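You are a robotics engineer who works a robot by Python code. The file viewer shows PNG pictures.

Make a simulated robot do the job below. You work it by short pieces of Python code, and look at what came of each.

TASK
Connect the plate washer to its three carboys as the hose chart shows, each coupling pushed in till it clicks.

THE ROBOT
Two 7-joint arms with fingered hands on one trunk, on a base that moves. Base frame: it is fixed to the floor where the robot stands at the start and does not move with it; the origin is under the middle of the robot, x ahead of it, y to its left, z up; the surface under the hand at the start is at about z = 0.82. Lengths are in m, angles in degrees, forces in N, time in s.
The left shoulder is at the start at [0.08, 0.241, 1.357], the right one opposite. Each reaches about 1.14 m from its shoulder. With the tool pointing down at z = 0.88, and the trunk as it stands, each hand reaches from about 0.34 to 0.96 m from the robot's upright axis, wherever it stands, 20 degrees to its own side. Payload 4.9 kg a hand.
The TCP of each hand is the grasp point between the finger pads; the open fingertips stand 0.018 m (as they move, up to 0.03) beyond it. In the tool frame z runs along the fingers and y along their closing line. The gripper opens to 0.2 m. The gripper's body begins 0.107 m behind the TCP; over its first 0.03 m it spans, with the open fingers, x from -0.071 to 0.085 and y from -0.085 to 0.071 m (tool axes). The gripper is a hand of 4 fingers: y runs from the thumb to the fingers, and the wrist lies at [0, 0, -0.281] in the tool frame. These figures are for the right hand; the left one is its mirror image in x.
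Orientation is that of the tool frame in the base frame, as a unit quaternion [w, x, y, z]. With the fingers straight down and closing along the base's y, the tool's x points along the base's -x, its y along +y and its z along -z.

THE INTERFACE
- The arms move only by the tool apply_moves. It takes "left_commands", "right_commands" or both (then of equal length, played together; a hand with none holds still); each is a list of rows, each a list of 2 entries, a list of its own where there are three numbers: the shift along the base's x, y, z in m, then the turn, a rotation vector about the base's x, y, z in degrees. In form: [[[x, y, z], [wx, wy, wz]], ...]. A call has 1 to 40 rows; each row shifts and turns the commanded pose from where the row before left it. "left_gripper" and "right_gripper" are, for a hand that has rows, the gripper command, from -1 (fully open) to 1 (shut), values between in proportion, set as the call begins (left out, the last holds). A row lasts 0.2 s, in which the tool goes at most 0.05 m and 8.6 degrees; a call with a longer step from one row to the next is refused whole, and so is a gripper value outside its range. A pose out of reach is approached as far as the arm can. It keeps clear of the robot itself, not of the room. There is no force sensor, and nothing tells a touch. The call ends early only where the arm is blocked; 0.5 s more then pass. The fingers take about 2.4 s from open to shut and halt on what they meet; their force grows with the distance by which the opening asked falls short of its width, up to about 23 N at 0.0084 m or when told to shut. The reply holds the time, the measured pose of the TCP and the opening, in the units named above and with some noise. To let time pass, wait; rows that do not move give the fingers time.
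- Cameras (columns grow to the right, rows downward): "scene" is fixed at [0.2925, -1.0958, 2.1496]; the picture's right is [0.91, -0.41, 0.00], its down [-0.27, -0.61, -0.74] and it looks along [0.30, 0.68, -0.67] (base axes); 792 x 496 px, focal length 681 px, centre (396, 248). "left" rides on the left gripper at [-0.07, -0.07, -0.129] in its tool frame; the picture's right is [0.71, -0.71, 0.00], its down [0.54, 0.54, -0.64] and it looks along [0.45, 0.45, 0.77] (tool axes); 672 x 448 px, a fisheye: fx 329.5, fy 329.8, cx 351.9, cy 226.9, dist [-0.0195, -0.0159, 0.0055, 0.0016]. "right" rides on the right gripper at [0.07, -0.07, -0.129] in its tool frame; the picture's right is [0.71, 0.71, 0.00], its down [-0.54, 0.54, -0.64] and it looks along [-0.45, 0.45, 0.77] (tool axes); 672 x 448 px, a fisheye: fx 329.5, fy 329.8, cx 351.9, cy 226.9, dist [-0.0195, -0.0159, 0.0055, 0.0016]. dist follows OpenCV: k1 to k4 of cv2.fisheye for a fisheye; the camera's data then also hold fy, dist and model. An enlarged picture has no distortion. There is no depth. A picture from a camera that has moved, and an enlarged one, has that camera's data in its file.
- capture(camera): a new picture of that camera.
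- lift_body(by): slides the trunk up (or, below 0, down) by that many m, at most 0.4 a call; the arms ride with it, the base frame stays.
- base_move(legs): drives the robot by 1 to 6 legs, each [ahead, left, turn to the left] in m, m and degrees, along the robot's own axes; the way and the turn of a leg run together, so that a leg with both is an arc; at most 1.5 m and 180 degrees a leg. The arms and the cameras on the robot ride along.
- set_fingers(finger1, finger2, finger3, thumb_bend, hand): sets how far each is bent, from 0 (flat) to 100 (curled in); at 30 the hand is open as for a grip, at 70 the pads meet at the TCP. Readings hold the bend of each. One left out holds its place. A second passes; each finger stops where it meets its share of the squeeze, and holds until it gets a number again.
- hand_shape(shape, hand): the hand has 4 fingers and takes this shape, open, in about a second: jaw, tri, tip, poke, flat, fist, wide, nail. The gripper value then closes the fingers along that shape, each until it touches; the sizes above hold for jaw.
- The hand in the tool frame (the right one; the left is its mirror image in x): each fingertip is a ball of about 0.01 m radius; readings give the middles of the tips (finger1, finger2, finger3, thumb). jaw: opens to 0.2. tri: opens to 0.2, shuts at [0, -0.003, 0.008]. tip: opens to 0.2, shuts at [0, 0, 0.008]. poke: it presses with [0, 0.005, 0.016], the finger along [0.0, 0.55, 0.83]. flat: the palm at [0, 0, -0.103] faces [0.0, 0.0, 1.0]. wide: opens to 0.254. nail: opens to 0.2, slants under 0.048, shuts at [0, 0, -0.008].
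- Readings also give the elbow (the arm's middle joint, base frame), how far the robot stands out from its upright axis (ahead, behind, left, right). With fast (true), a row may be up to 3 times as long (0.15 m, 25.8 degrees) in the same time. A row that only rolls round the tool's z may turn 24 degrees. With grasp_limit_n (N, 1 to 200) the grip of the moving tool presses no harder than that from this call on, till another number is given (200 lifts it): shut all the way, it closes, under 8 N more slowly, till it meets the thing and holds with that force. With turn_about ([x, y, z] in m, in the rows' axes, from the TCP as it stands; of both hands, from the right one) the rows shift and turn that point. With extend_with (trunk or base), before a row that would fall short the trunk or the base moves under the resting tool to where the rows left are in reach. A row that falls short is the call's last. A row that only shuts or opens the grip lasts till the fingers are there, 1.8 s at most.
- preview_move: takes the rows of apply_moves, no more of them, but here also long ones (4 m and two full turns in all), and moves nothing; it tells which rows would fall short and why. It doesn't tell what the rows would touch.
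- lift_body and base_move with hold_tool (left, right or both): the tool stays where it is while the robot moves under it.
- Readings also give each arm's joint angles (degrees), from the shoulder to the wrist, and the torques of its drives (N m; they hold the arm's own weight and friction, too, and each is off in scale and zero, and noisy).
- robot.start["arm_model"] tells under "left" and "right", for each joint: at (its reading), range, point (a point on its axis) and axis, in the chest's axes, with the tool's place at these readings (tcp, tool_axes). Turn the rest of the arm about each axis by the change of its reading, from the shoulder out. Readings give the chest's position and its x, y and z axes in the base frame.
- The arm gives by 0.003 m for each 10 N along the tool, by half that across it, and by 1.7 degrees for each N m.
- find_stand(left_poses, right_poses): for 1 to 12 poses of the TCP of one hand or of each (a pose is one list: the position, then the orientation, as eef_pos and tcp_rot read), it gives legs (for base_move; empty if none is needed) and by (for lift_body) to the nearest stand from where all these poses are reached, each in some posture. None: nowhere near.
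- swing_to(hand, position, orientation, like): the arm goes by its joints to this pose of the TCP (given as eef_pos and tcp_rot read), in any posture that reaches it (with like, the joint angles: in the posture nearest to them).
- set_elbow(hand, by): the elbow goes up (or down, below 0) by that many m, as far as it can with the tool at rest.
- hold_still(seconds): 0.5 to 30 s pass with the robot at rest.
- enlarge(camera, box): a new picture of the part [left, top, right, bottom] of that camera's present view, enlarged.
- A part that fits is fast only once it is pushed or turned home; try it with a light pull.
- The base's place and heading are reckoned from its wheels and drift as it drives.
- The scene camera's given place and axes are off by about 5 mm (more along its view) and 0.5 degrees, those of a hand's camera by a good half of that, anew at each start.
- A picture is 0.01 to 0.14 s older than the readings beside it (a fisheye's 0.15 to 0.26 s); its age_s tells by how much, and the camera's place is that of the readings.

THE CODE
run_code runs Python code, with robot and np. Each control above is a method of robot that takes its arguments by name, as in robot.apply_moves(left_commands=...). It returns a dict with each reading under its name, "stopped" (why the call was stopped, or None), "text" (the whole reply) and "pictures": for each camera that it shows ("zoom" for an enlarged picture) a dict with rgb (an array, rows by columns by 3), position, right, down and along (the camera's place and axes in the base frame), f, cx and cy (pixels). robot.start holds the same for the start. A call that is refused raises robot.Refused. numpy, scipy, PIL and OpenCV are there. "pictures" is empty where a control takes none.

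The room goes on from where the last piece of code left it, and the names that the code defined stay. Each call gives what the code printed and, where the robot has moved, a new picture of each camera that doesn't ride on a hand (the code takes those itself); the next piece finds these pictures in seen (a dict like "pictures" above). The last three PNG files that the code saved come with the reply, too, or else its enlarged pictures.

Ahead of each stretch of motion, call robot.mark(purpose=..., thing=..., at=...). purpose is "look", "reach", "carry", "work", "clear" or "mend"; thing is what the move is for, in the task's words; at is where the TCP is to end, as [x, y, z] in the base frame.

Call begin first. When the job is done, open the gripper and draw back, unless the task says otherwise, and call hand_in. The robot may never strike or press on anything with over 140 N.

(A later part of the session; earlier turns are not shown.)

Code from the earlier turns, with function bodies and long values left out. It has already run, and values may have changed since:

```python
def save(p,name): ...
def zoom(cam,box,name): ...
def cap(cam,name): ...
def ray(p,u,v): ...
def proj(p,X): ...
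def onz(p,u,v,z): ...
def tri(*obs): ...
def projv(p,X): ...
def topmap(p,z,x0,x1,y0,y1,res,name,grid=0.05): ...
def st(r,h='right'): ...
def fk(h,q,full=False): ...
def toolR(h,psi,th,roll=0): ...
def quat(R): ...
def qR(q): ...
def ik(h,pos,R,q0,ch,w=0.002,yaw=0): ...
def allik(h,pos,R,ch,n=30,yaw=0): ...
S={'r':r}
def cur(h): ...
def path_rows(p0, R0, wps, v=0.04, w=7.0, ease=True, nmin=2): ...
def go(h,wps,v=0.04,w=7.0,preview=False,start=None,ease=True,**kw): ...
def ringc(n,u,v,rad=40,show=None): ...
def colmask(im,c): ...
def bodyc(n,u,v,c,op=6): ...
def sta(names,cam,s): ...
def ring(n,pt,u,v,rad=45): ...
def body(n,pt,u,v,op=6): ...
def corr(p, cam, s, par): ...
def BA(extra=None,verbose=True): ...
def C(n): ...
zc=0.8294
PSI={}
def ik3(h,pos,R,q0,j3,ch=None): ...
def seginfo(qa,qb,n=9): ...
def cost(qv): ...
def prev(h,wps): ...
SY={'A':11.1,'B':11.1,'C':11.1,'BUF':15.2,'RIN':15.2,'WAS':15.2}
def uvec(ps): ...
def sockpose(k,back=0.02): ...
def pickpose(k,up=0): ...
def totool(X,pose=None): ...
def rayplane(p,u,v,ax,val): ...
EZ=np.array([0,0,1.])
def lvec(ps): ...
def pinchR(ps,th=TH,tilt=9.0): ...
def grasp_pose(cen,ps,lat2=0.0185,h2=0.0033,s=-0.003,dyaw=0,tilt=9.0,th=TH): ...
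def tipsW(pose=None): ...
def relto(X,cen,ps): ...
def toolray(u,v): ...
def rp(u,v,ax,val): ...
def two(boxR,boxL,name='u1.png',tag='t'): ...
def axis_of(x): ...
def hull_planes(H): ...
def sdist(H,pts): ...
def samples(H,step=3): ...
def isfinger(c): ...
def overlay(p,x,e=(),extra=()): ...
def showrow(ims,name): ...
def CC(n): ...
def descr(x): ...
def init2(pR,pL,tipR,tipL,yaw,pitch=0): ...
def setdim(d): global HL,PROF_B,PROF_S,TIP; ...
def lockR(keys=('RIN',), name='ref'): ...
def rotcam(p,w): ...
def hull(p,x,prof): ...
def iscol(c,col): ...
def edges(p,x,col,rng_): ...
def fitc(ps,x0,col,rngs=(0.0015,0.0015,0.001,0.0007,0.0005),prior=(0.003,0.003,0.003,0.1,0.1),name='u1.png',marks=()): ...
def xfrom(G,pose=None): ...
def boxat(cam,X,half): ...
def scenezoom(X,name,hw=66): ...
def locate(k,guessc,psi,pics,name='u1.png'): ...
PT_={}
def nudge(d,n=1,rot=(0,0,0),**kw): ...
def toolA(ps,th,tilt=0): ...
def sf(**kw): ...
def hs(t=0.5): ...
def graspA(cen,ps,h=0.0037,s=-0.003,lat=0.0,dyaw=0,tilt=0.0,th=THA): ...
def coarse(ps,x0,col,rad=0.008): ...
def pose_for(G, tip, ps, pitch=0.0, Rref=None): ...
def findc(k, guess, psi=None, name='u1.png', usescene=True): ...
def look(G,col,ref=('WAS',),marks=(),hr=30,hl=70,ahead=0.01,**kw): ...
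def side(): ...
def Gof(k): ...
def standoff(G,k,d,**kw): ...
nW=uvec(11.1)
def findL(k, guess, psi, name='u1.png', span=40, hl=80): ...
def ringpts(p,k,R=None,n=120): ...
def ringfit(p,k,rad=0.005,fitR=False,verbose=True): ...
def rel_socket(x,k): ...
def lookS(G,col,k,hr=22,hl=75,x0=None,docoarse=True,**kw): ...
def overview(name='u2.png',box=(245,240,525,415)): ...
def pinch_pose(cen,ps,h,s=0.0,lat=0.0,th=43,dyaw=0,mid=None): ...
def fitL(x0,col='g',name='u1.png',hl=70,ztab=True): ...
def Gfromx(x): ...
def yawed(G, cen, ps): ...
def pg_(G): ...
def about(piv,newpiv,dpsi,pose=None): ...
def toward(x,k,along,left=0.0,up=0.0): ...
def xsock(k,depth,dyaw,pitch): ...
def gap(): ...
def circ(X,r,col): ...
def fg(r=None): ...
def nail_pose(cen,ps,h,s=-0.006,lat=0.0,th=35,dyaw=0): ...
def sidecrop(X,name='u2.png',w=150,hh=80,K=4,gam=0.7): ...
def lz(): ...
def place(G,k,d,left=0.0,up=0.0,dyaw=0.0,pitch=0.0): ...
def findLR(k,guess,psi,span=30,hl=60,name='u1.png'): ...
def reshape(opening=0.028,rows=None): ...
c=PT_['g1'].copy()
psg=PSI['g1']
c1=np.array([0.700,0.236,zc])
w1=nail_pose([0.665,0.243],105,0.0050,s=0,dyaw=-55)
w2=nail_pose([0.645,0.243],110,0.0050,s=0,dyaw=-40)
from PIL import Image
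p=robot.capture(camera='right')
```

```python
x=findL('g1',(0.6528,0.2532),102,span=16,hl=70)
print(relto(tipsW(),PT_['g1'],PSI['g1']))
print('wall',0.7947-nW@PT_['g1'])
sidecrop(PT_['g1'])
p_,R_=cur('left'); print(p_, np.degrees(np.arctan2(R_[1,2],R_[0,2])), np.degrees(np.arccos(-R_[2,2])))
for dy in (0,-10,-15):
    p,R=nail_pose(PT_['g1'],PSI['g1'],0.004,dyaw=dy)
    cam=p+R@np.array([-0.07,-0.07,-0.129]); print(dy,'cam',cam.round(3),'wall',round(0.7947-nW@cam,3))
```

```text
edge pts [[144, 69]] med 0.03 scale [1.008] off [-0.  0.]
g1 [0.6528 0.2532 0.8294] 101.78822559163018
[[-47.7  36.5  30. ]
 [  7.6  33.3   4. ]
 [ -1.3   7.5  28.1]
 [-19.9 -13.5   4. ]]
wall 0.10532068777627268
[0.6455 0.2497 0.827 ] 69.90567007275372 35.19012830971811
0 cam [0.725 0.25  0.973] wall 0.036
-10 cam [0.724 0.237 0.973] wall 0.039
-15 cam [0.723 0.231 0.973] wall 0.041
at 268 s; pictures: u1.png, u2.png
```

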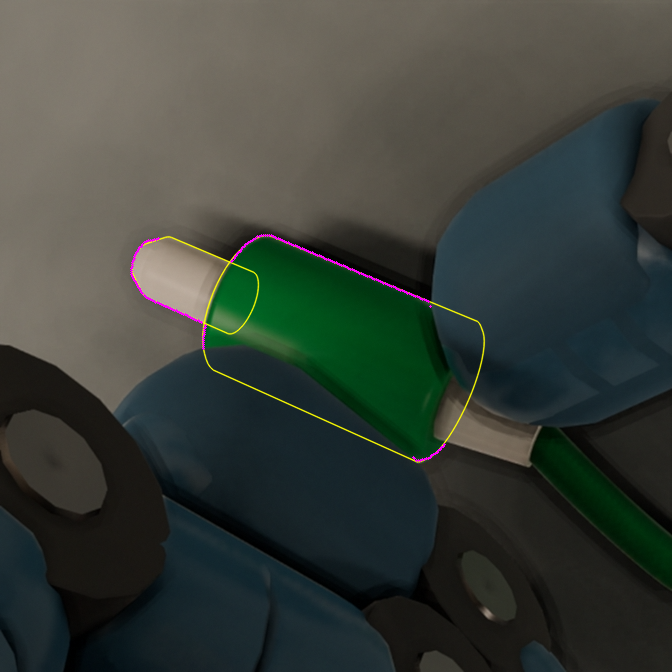

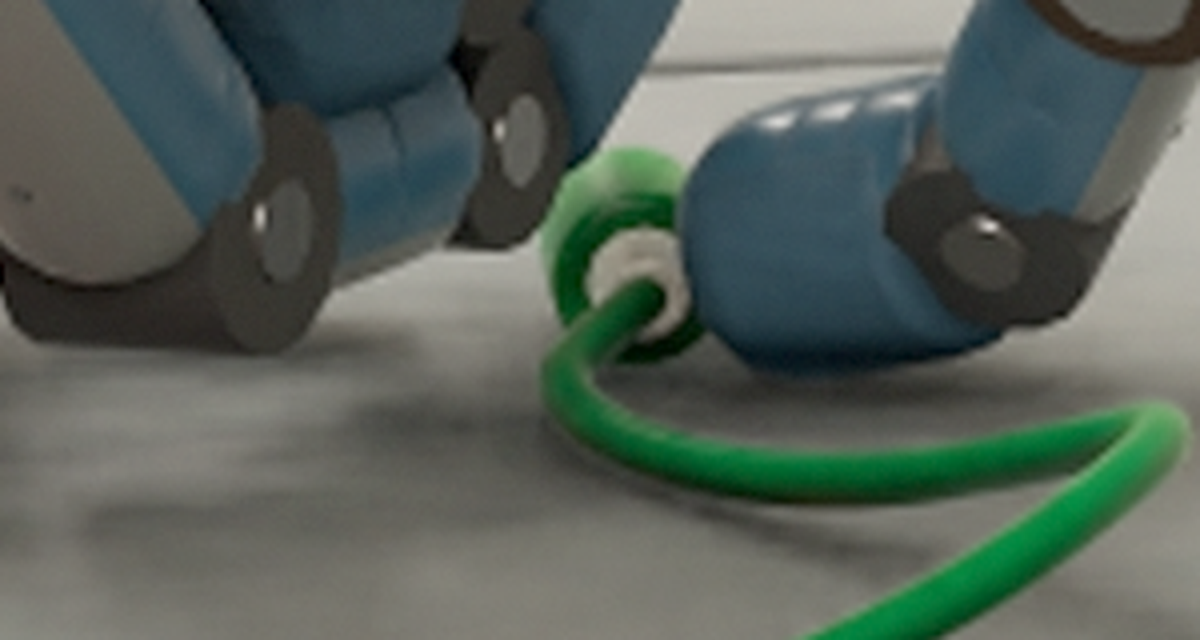

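```python
pose=nail_pose(PT_['g1'],PSI['g1'],0.0035,s=-0.005,lat=0.003,dyaw=-3)
robot.mark(purpose='reach',thing='green hose coupling',at=pose[0].tolist())
go('left',[pose],v=0.02,w=6); fg()
x=findL('g1',PT_['g1'],PSI['g1'],span=16,hl=70)
print(relto(tipsW(),PT_['g1'],PSI['g1']))
print('wall',0.7947-nW@PT_['g1'])
sidecrop(PT_['g1'])
```

```text
270.1 fingers open 0.0472 [100.0, 69.0, 86.0, 58.0] [[25.4, 0.2, -57.6], [0.6, 26.6, -8.3], [-18.2, -0.1, -24.5], [-0.4, -27.7, -7.5]]
edge pts [[122, 78]] med 0.05 scale [0.987] off [-0. -0.]
g1 [0.6576 0.2482 0.8294] 108.02242826023763
[[-48.7  17.8  29.3]
 [  3.7  35.8   3.4]
 [  5.2   8.5  27.4]
 [ -4.  -18.    3.2]]
wall 0.10163009825516789
at 270 s; pictures: scene, u1.png, u2.png
```

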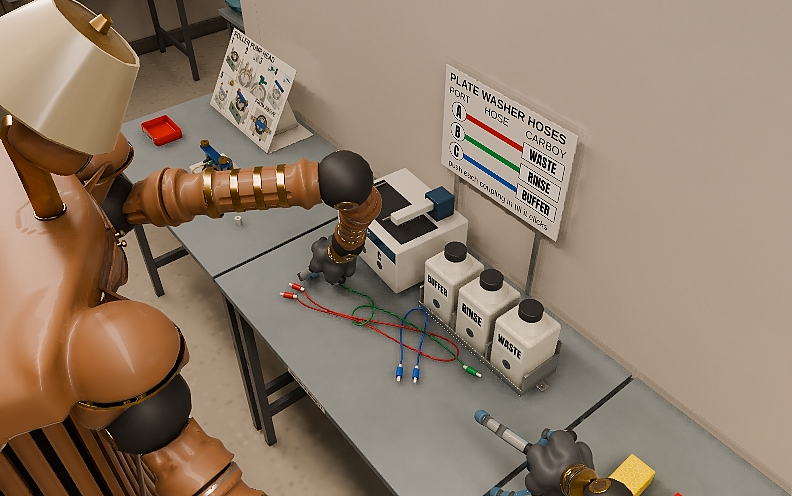

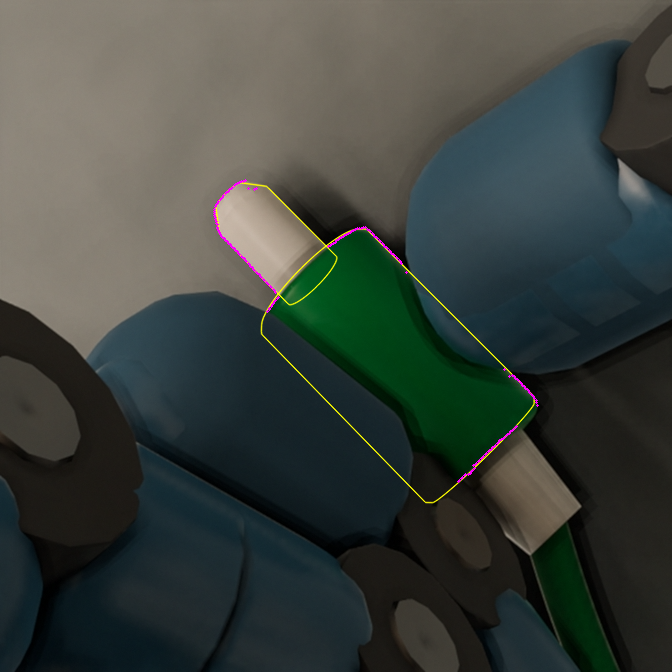

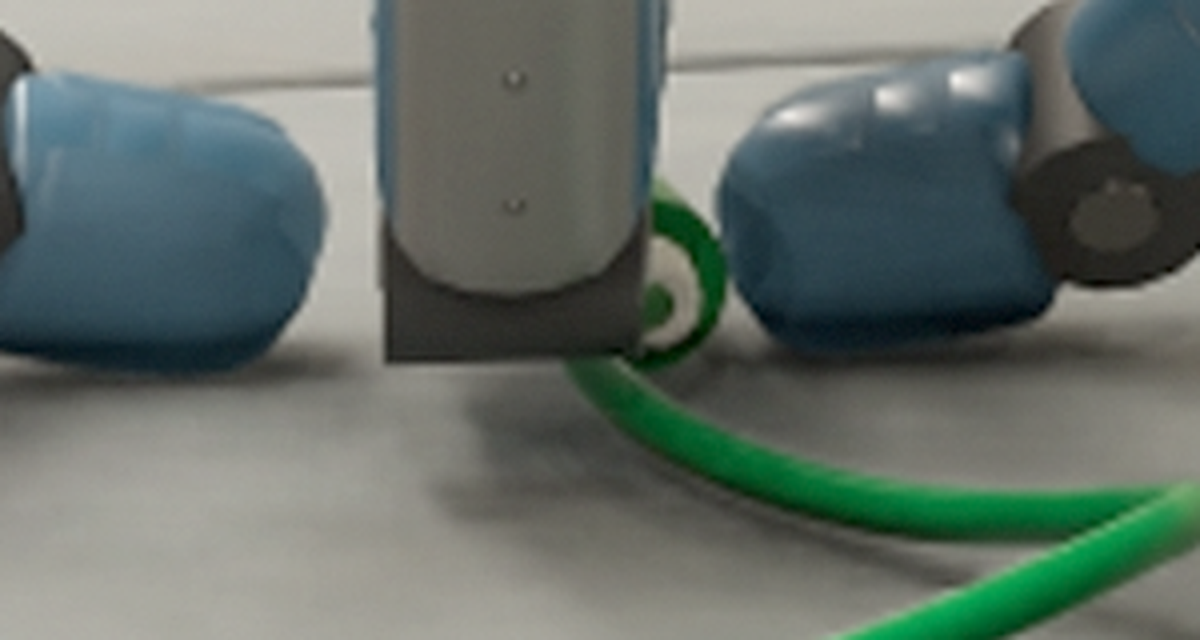

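```python
robot.mark(purpose='reach',thing='green hose coupling',at=cur('left')[0].tolist())
fg(nudge(-0.002*uvec(104)-0.001*EZ,1,rot=(0,0,3),grasp_limit_n=5))
fg(robot.set_fingers(finger2=88,thumb_bend=88,hand='left'))
fg(robot.hold_still(seconds=0.8))
x=findL('g1',PT_['g1']+0.01*lvec(104),PSI['g1']-3,span=16,hl=70)
print(relto(tipsW(),PT_['g1'],PSI['g1']))
sidecrop(PT_['g1'])
```

```text
270.9 fingers open 0.0478 [100.0, 69.0, 86.0, 59.0] [[25.0, 0.6, -59.4], [0.6, 26.6, -8.3], [-17.3, 0.0, -25.2], [-0.4, -27.7, -7.5]]
272.1 fingers open 0.0472 [100.0, 71.0, 86.0, 61.0] [[25.0, 0.6, -59.4], [-0.3, 22.8, -7.4], [-16.7, 1.1, -22.3], [0.3, -22.7, -6.7]]
272.9 fingers open 0.0472 [100.0, 72.0, 86.0, 61.0] [[25.0, 0.6, -59.4], [0.1, 17.5, -6.8], [-16.7, 1.1, -22.3], [0.3, -22.7, -6.7]]
edge pts [[89, 81]] med 0.06 scale [0.985] off [ 0. -0.]
g1 [0.6566 0.2485 0.8294] 111.81970048069066
[[-50.5  15.7  30.7]
 [  2.3  23.2   2. ]
 [  4.1   6.3  24.3]
 [ -5.  -16.3   1.9]]
at 273 s; pictures: scene, u1.png, u2.png
```

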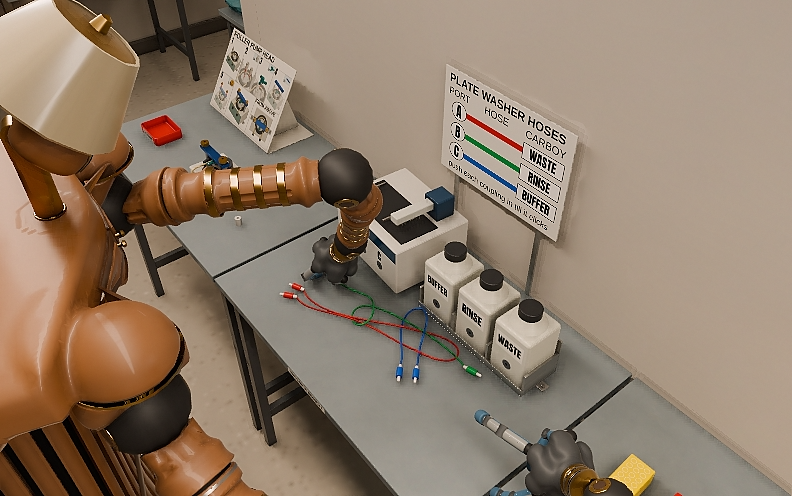

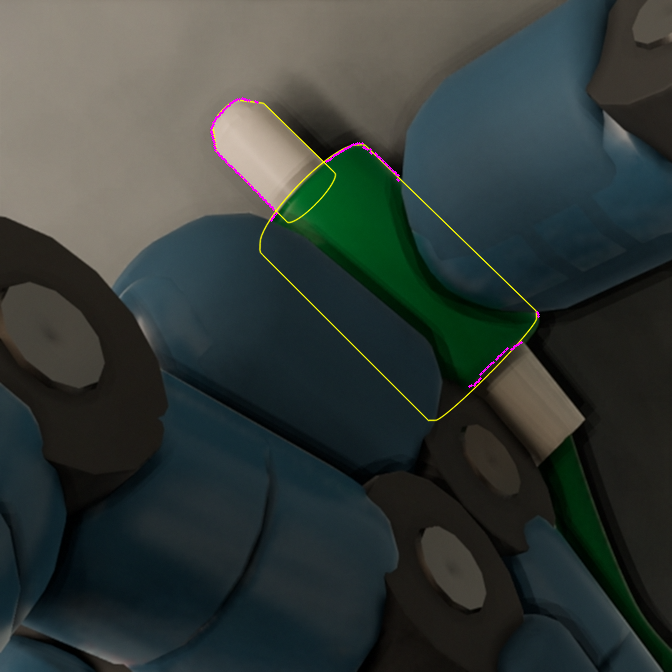

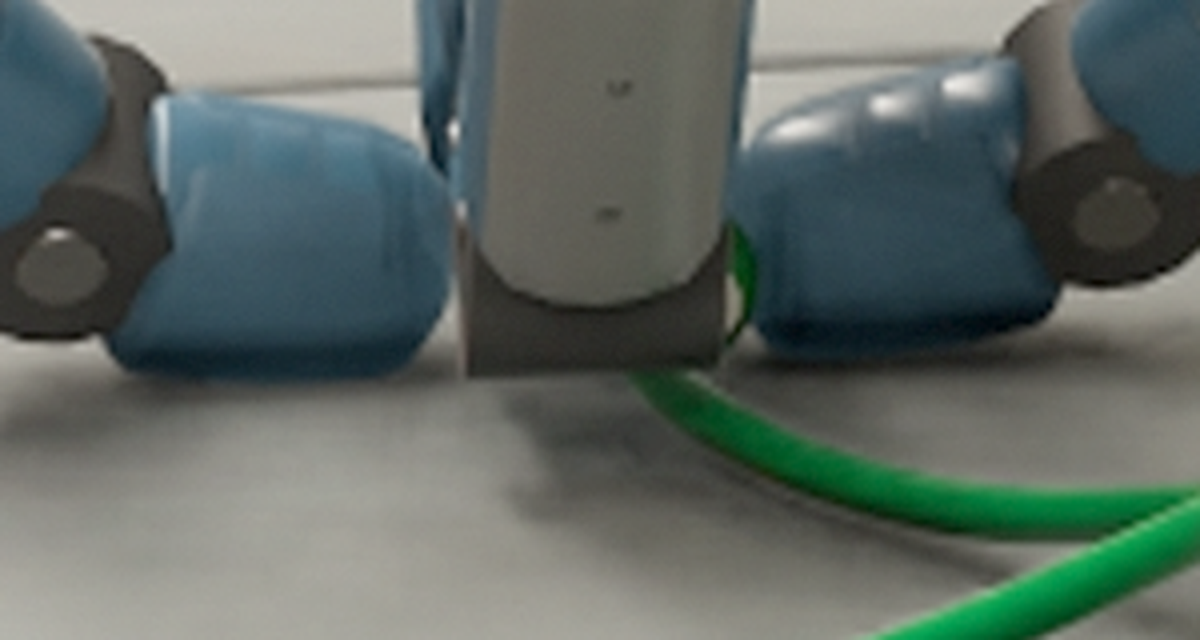

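```python
fg(nudge(0.0006*EZ,1))
fg(robot.hold_still(seconds=0.8))
x=findL('g1',PT_['g1']+0.003*lvec(104),PSI['g1']-3,span=16,hl=70)
print(relto(tipsW(),PT_['g1'],PSI['g1']))
sidecrop(PT_['g1'])
```

```text
273.6 fingers open 0.0469 [100.0, 73.0, 86.0, 61.0] [[25.0, 0.6, -59.4], [-0.2, 14.5, -7.3], [-16.7, 1.1, -22.3], [0.3, -22.7, -6.7]]
274.4 fingers open 0.0471 [100.0, 74.0, 86.0, 61.0] [[25.0, 0.6, -59.4], [-0.1, 10.9, -6.6], [-16.7, 1.1, -22.3], [0.3, -22.7, -6.7]]
edge pts [[91, 77]] med 0.06 scale [0.985] off [ 0. -0.]
g1 [0.6566 0.2485 0.8294] 112.02623176416505
[[-50.5  16.1  30.7]
 [  1.5  16.7   1.9]
 [  4.1   6.4  24.3]
 [ -5.1 -16.2   1.9]]
at 274 s; pictures: scene, u1.png, u2.png
```

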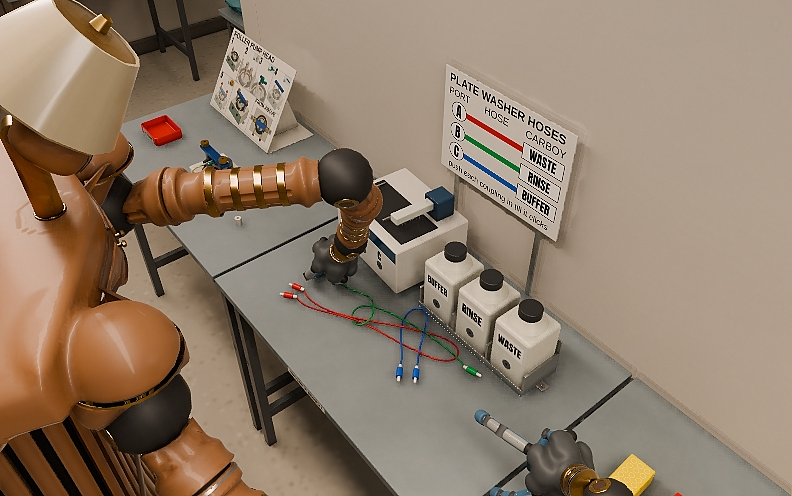

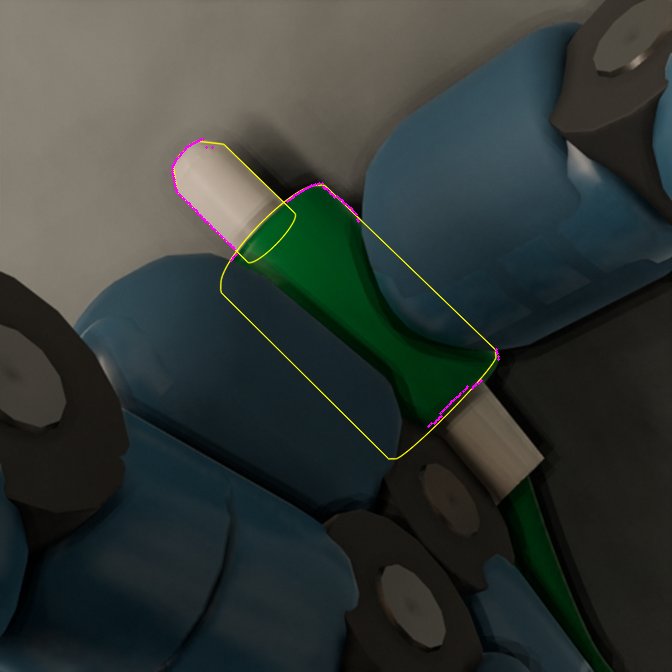

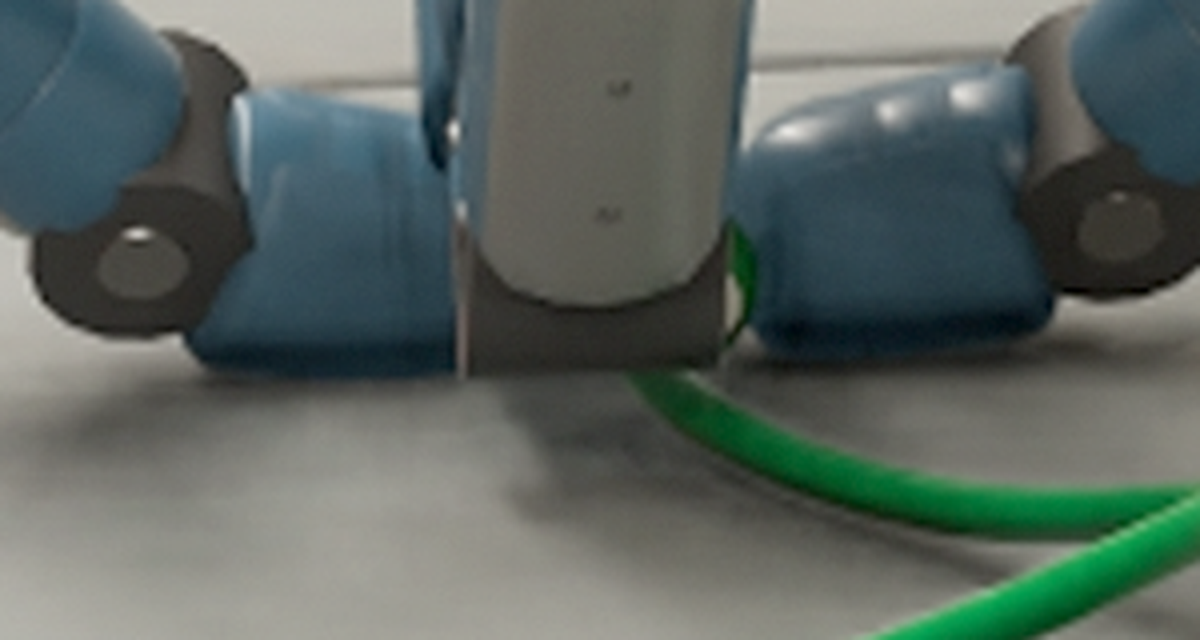

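```python
fg(robot.hold_still(seconds=1.5))
x=findL('g1',PT_['g1'],PSI['g1']-3,span=16,hl=70)
print(relto(tipsW(),PT_['g1'],PSI['g1']))
sidecrop(PT_['g1'])
```

```text
275.9 fingers open 0.0472 [100.0, 75.0, 86.0, 61.0] [[25.0, 0.6, -59.4], [0.2, 9.4, -7.1], [-16.7, 1.1, -22.3], [0.3, -22.7, -6.7]]
edge pts [[92, 77]] med 0.05 scale [0.984] off [ 0. -0.]
g1 [0.6571 0.2488 0.8294] 111.65098295447648
[[-51.2  17.2  30.7]
 [ -0.1  16.8   2.1]
 [  3.4   7.8  24.3]
 [ -5.7 -14.8   1.9]]
at 276 s; pictures: scene, u1.png, u2.png
```

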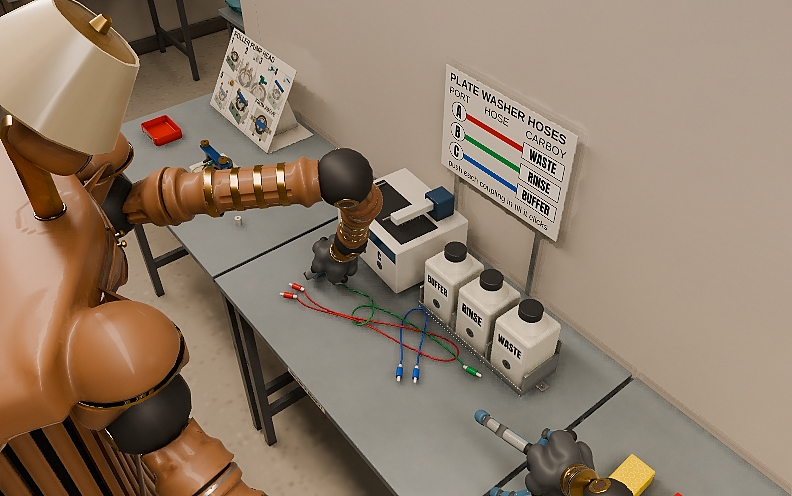

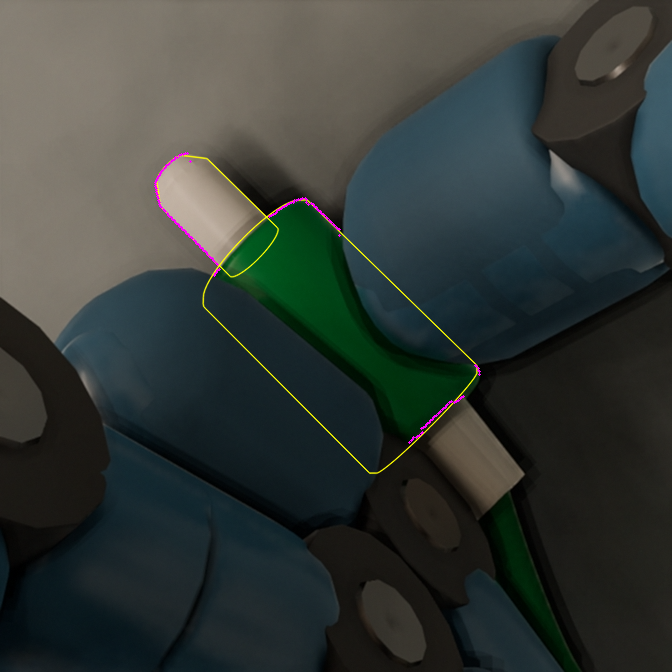

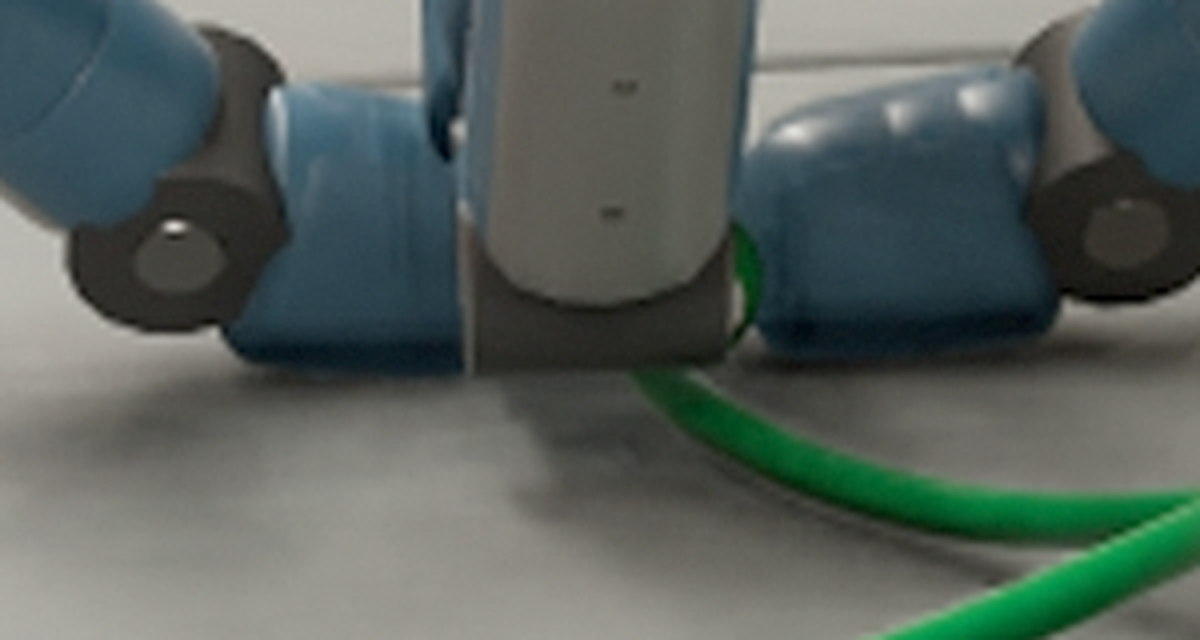

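```python
G=Gfromx(np.r_[PT_['g1'],np.radians(PSI['g1']),0]); pg_(G)
p_,R_=cur('left'); c=PT_['g1']
end=place(G,'B',-0.014)
w1=yawed(G,c+np.array([0.0,-0.003,0.040]),78); w2=yawed(G,(0.690,0.226,0.8765),32)
robot.mark(purpose='carry',thing='green hose coupling to port B',at=end[0].tolist())
fg(nudge(0.016*EZ,2))
T=np.array(S['r']['left_fingertips']); g_=np.linalg.norm(T[1]-T[3]); print('gap',g_)
if g_>0.026:
    go('left',[w1,w2,end],v=0.03,w=7); fg()
    x,G=lookS(G,'g','B',hl=55); pg_(G)
    print(relto(tipsW(),x[:3],np.degrees(x[3])))
```

```text
G centre [-1.1 -7.1 -3.5] axis [-0.805  0.178  0.566]
276.6 fingers open 0.047 [100.0, 75.0, 86.0, 61.0] [[25.0, 0.6, -59.4], [0.2, 9.4, -7.1], [-17.3, -0.1, -22.9], [0.3, -22.7, -6.7]]
gap 0.032102647865869256
280.6 fingers open 0.047 [100.0, 75.0, 86.0, 61.0] [[25.0, 0.6, -59.4], [0.2, 9.4, -7.1], [-17.3, -0.1, -22.9], [0.3, -22.7, -6.7]]
ring B shift mm [-1.5 -3.2] scale% 2.5 score 0.86
ring B shift mm [-3.3  2. ] scale% 3.3 score 0.79
coarse shift [-0.4 -4.1  0.8] [0.0, 0.0]
edge pts [[20, 12], [97, 134]] med 0.02 scale [1.004 0.991] off [ 0.2 -0.  -0.2 -0.2]
centre [0.7225 0.2249 0.8762] yaw 10.2 pitch 6.0 | tool: centre [ -0.1 -11.1  -4. ] axis [-0.864  0.157  0.479]
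tips [[-49.9, 20.0, 30.8], [4.9, 10.4, 25.3]] t 280.6
TIP vs B along -16.9 left -2.2 up 2.5 | dyaw -0.9 pitch 6.0
G centre [ -0.1 -11.1  -4. ] axis [-0.864  0.157  0.479]
[[-49.9  20.   30.8]
 [  1.2  20.6   2.3]
 [  4.9  10.4  25.3]
 [ -3.7 -11.2   2. ]]
at 281 s; pictures: scene, u1.png
```

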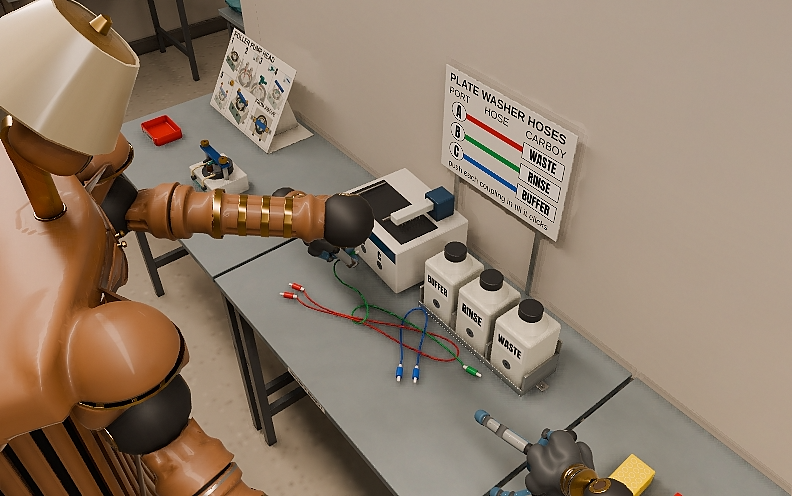

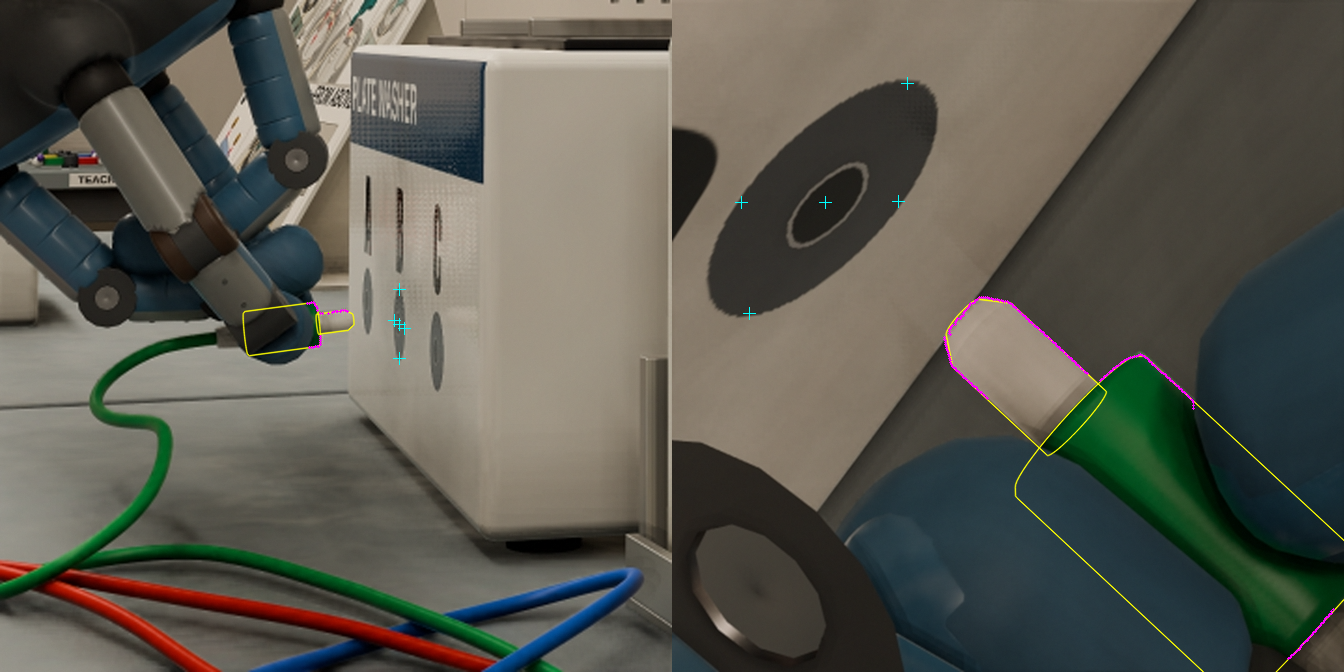

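```python
robot.mark(purpose='carry',thing='green hose coupling to port B',at=(cur('left')[0]+toward(x,'B',-0.002)).tolist())
d=toward(x,'B',-0.002,0,0.0); p0=cur('left')[0]
fg(nudge(d,3)); print(d,cur('left')[0]-p0)
x0=x.copy(); x0[:3]+=d
x,G=lookS(G,'g','B',hl=45,x0=x0); pg_(G)
```

```text
281.5 fingers open 0.0469 [100.0, 75.0, 86.0, 62.0] [[25.0, 0.6, -59.4], [0.2, 9.4, -7.1], [-17.3, -0.1, -22.9], [0.3, -22.7, -6.7]]
[ 0.0143  0.005  -0.0025] [ 0.0165  0.0048 -0.002 ]
ring B shift mm [-1.2 -3. ] scale% 2.9 score 0.77
ring B shift mm [-4.1  0.1] scale% 1.5 score 0.31
coarse shift [1.3 0.  2.1] [0.0005, 0.0005]
edge pts [[9, 8], [150, 97]] med 0.04 scale [1.001 0.987] off [ 0.2  0.1 -0.1 -0.2]
centre [0.7375 0.2281 0.8766] yaw 22.6 pitch 2.2 | tool: centre [ -0.3 -12.7  -6.9] axis [-0.784  0.365  0.502]
tips [[-42.4, 31.0, 28.4], [9.1, 10.1, 22.8]] t 281.5
TIP vs B along -2.0 left 3.6 up 1.2 | dyaw 11.5 pitch 2.2
G centre [ -0.3 -12.7  -6.9] axis [-0.784  0.365  0.502]
at 282 s; pictures: scene, u1.png
```

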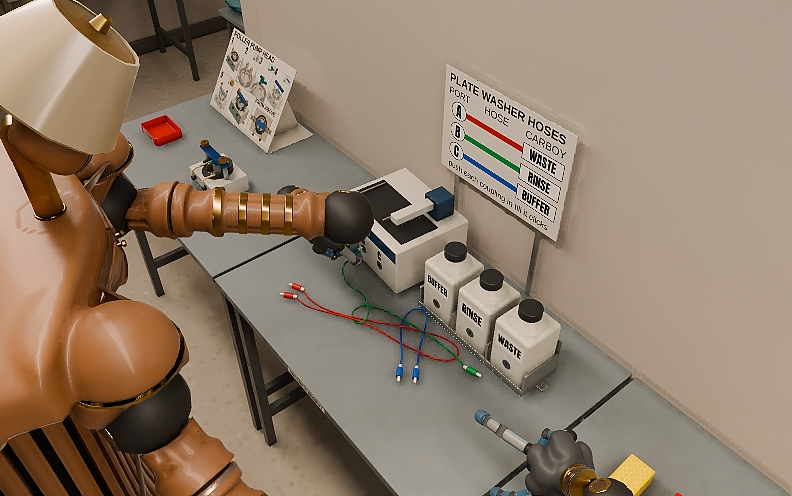

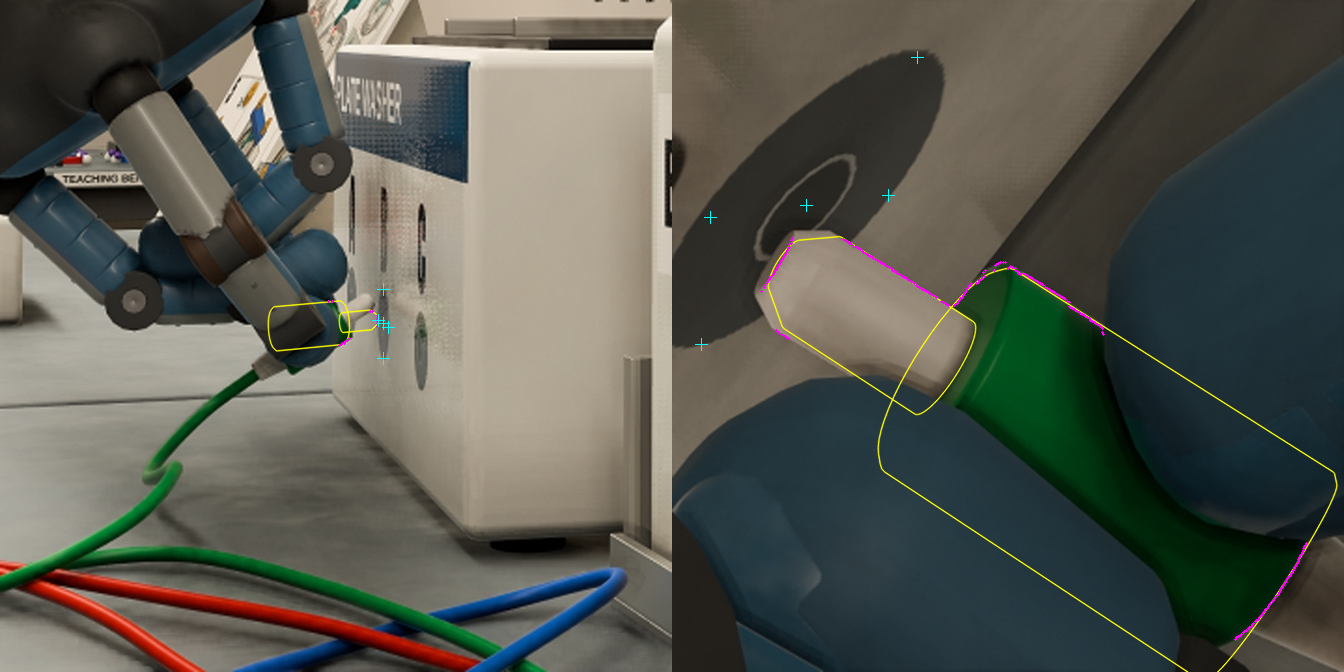

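```python
x0=x.copy(); x0[3]=np.radians(10); x0[4]=np.radians(28); x0[2]-=0.002
x,G=lookS(G,'g','B',hl=55,x0=x0); pg_(G)
print(relto(tipsW(),x[:3],np.degrees(x[3])))
sidecrop(x[:3],w=170,hh=130,K=3)
fg()
```

```text
ring B shift mm [-1.3 -3. ] scale% 2.6 score 0.74
ring B shift mm [-4.6  0.1] scale% 4.5 score 0.44
coarse shift [ 2.6  3.7 -4.4] [0.0001, 0.0001]
edge pts [[22, 12], [128, 58]] med 0.06 scale [0.978 0.989] off [ 0.2  0.  -0.1 -0.2]
centre [0.7403 0.2313 0.8683] yaw 15.1 pitch 32.6 | tool: centre [ 2.1 -9.4  1.6] axis [-0.979  0.201  0.027]
tips [[-49.7, 22.8, 36.8], [4.1, 8.7, 31.1]] t 281.5
TIP vs B along -2.2 left 2.6 up 5.8 | dyaw 4.0 pitch 32.6
G centre [ 2.1 -9.4  1.6] axis [-0.979  0.201  0.027]
[[-49.7  22.8  36.8]
 [  1.3  19.1   8.1]
 [  4.1   8.7  31.1]
 [ -6.3 -12.1   7.9]]
281.5 fingers open 0.0469 [100.0, 75.0, 86.0, 62.0] [[25.0, 0.6, -59.4], [0.2, 9.4, -7.1], [-17.3, -0.1, -22.9], [0.3, -22.7, -6.7]]
at 289 s; pictures: u1.png, u2.png
```

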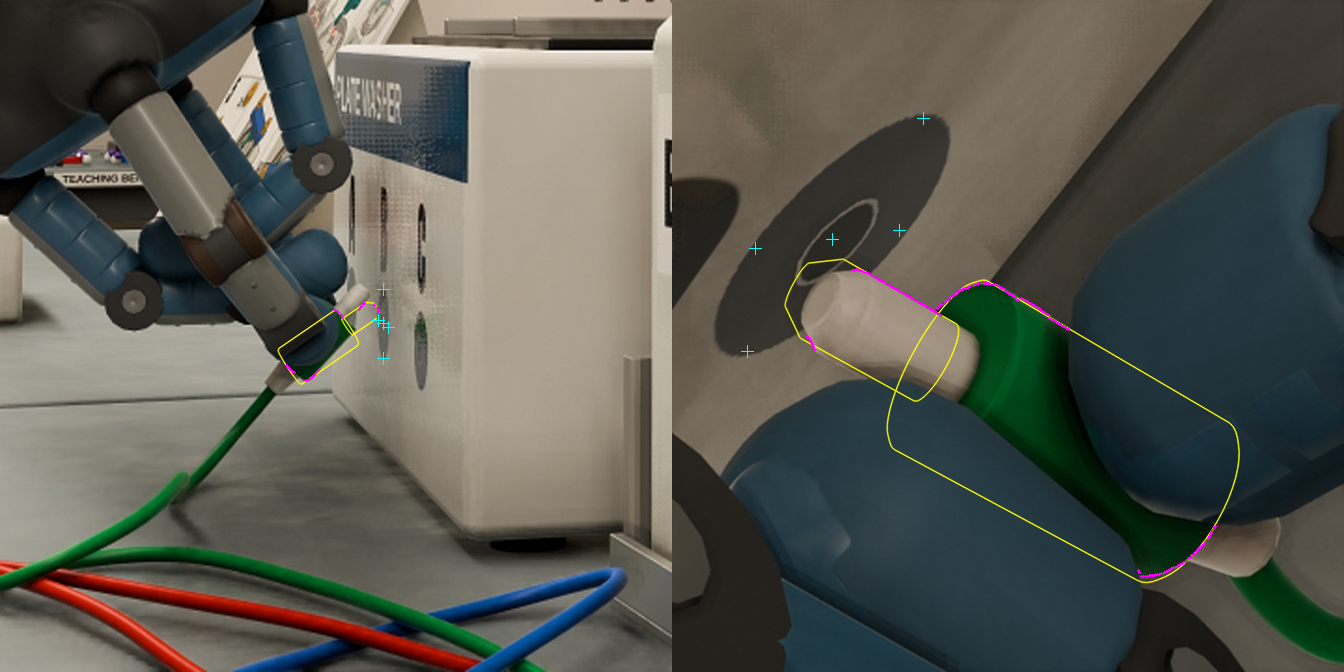

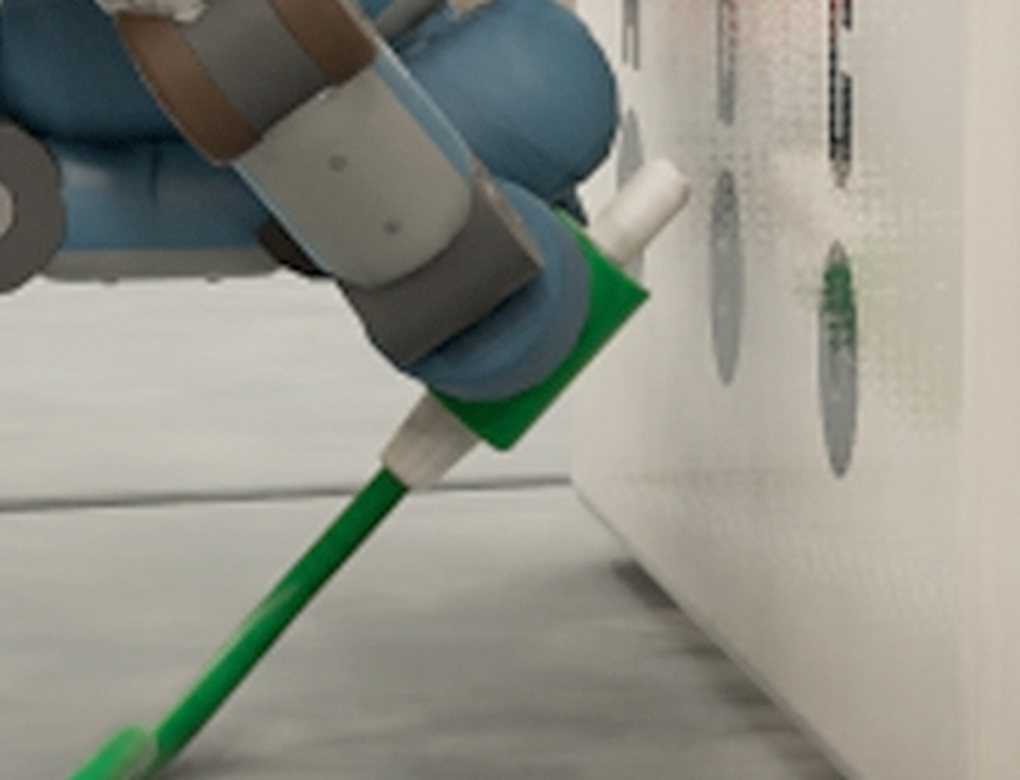

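```python
p_,R_=cur('left'); T=tipsW(); dz=zc+0.0028-(T[1,2]+T[3,2])/2
end=(p_-0.025*uvec(SY['B'])+dz*EZ,R_)
robot.mark(purpose='mend',thing='green hose coupling',at=end[0].tolist())
go('left',[(p_-0.015*uvec(SY['B'])+0.55*dz*EZ,R_),end],v=0.02); fg()
T=tipsW(); c=(T[1]+T[3])/2; print(T)
x=findL('g1',c,11,span=28,hl=70)
print(relto(tipsW(),PT_['g1'],PSI['g1']))
sidecrop(c,w=170,hh=130,K=3)
```

```text
291.1 fingers open 0.0438 [100.0, 75.0, 86.0, 62.0] [[25.0, 0.6, -59.4], [-0.2, 8.4, -8.1], [-17.3, -0.1, -22.9], [0.7, -19.1, -9.4]]
[[0.6607 0.2335 0.8617]
 [0.7106 0.2422 0.8341]
 [0.7163 0.2339 0.8561]
 [0.7097 0.2147 0.8347]]
edge pts [[70, 0]] med 0.08 scale [1.] off [0. 0.]
g1 [0.7228 0.2308 0.8294] -0.4375990020887901
[[-62.1   2.2  32.3]
 [-12.2  11.3   4.7]
 [ -6.5   3.   26.7]
 [-13.  -16.2   5.3]]
at 291 s; pictures: scene, u1.png, u2.png
```

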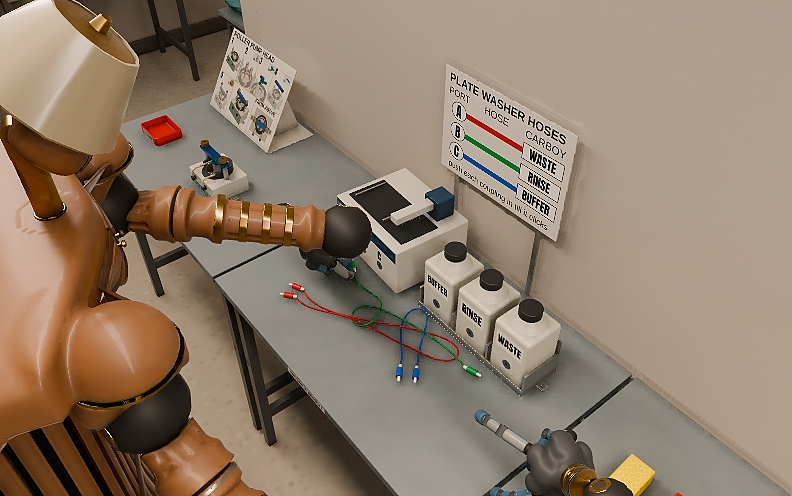

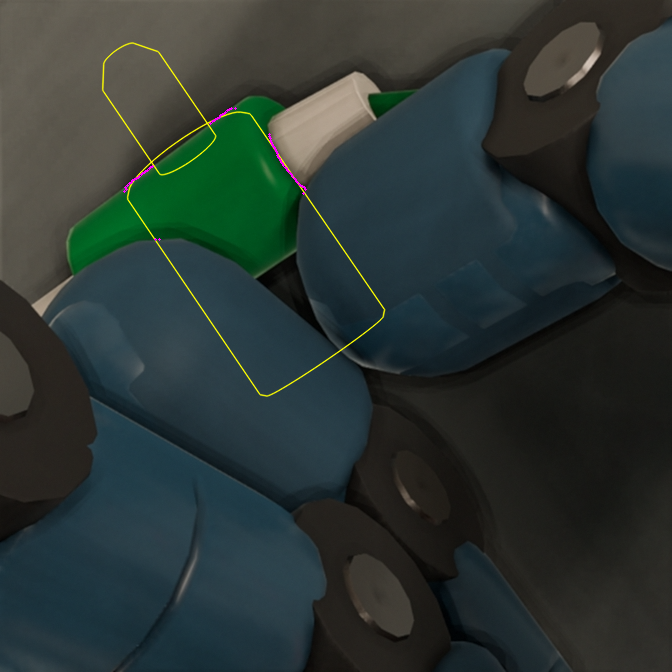

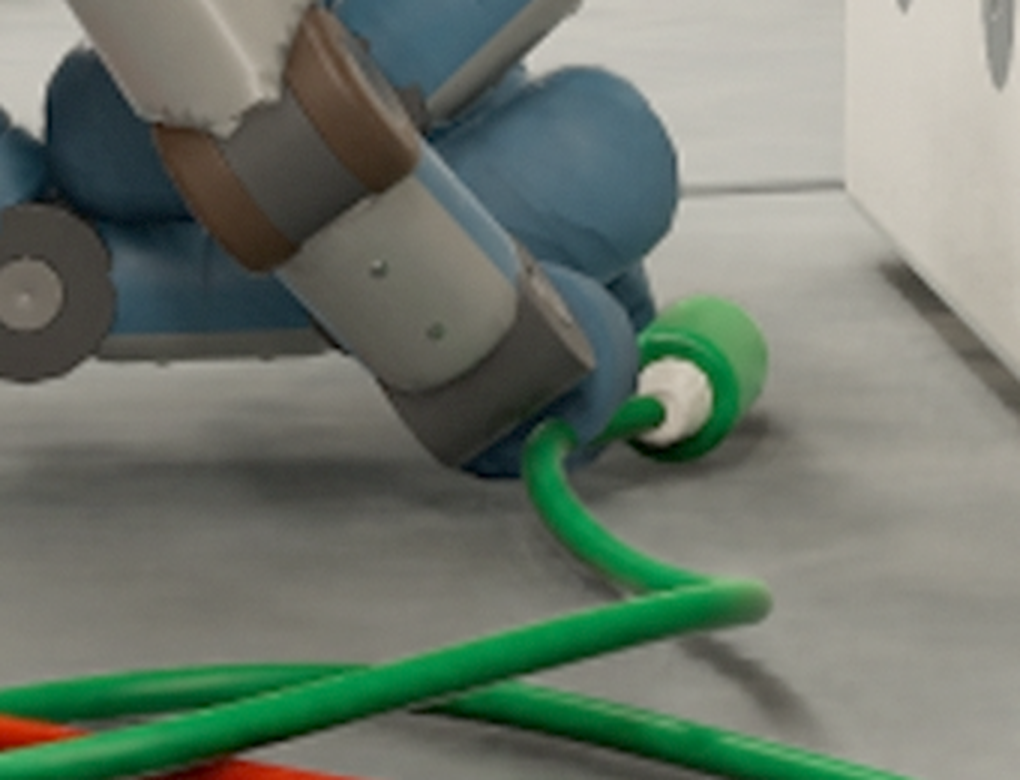

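```python
x=findL('g1',(0.728,0.231),84,span=28,hl=80)
print('wall',0.7947-nW@PT_['g1'])
overview()
print(robot.capture(camera='left')['text'])
```

```text
edge pts [[151, 10]] med 0.08 scale [0.999] off [ 0. -0.]
g1 [0.7289 0.2336 0.8294] 86.21100129615292
wall 0.03446765032711285
taken
at 291 s; pictures: u1.png, u2.png
```

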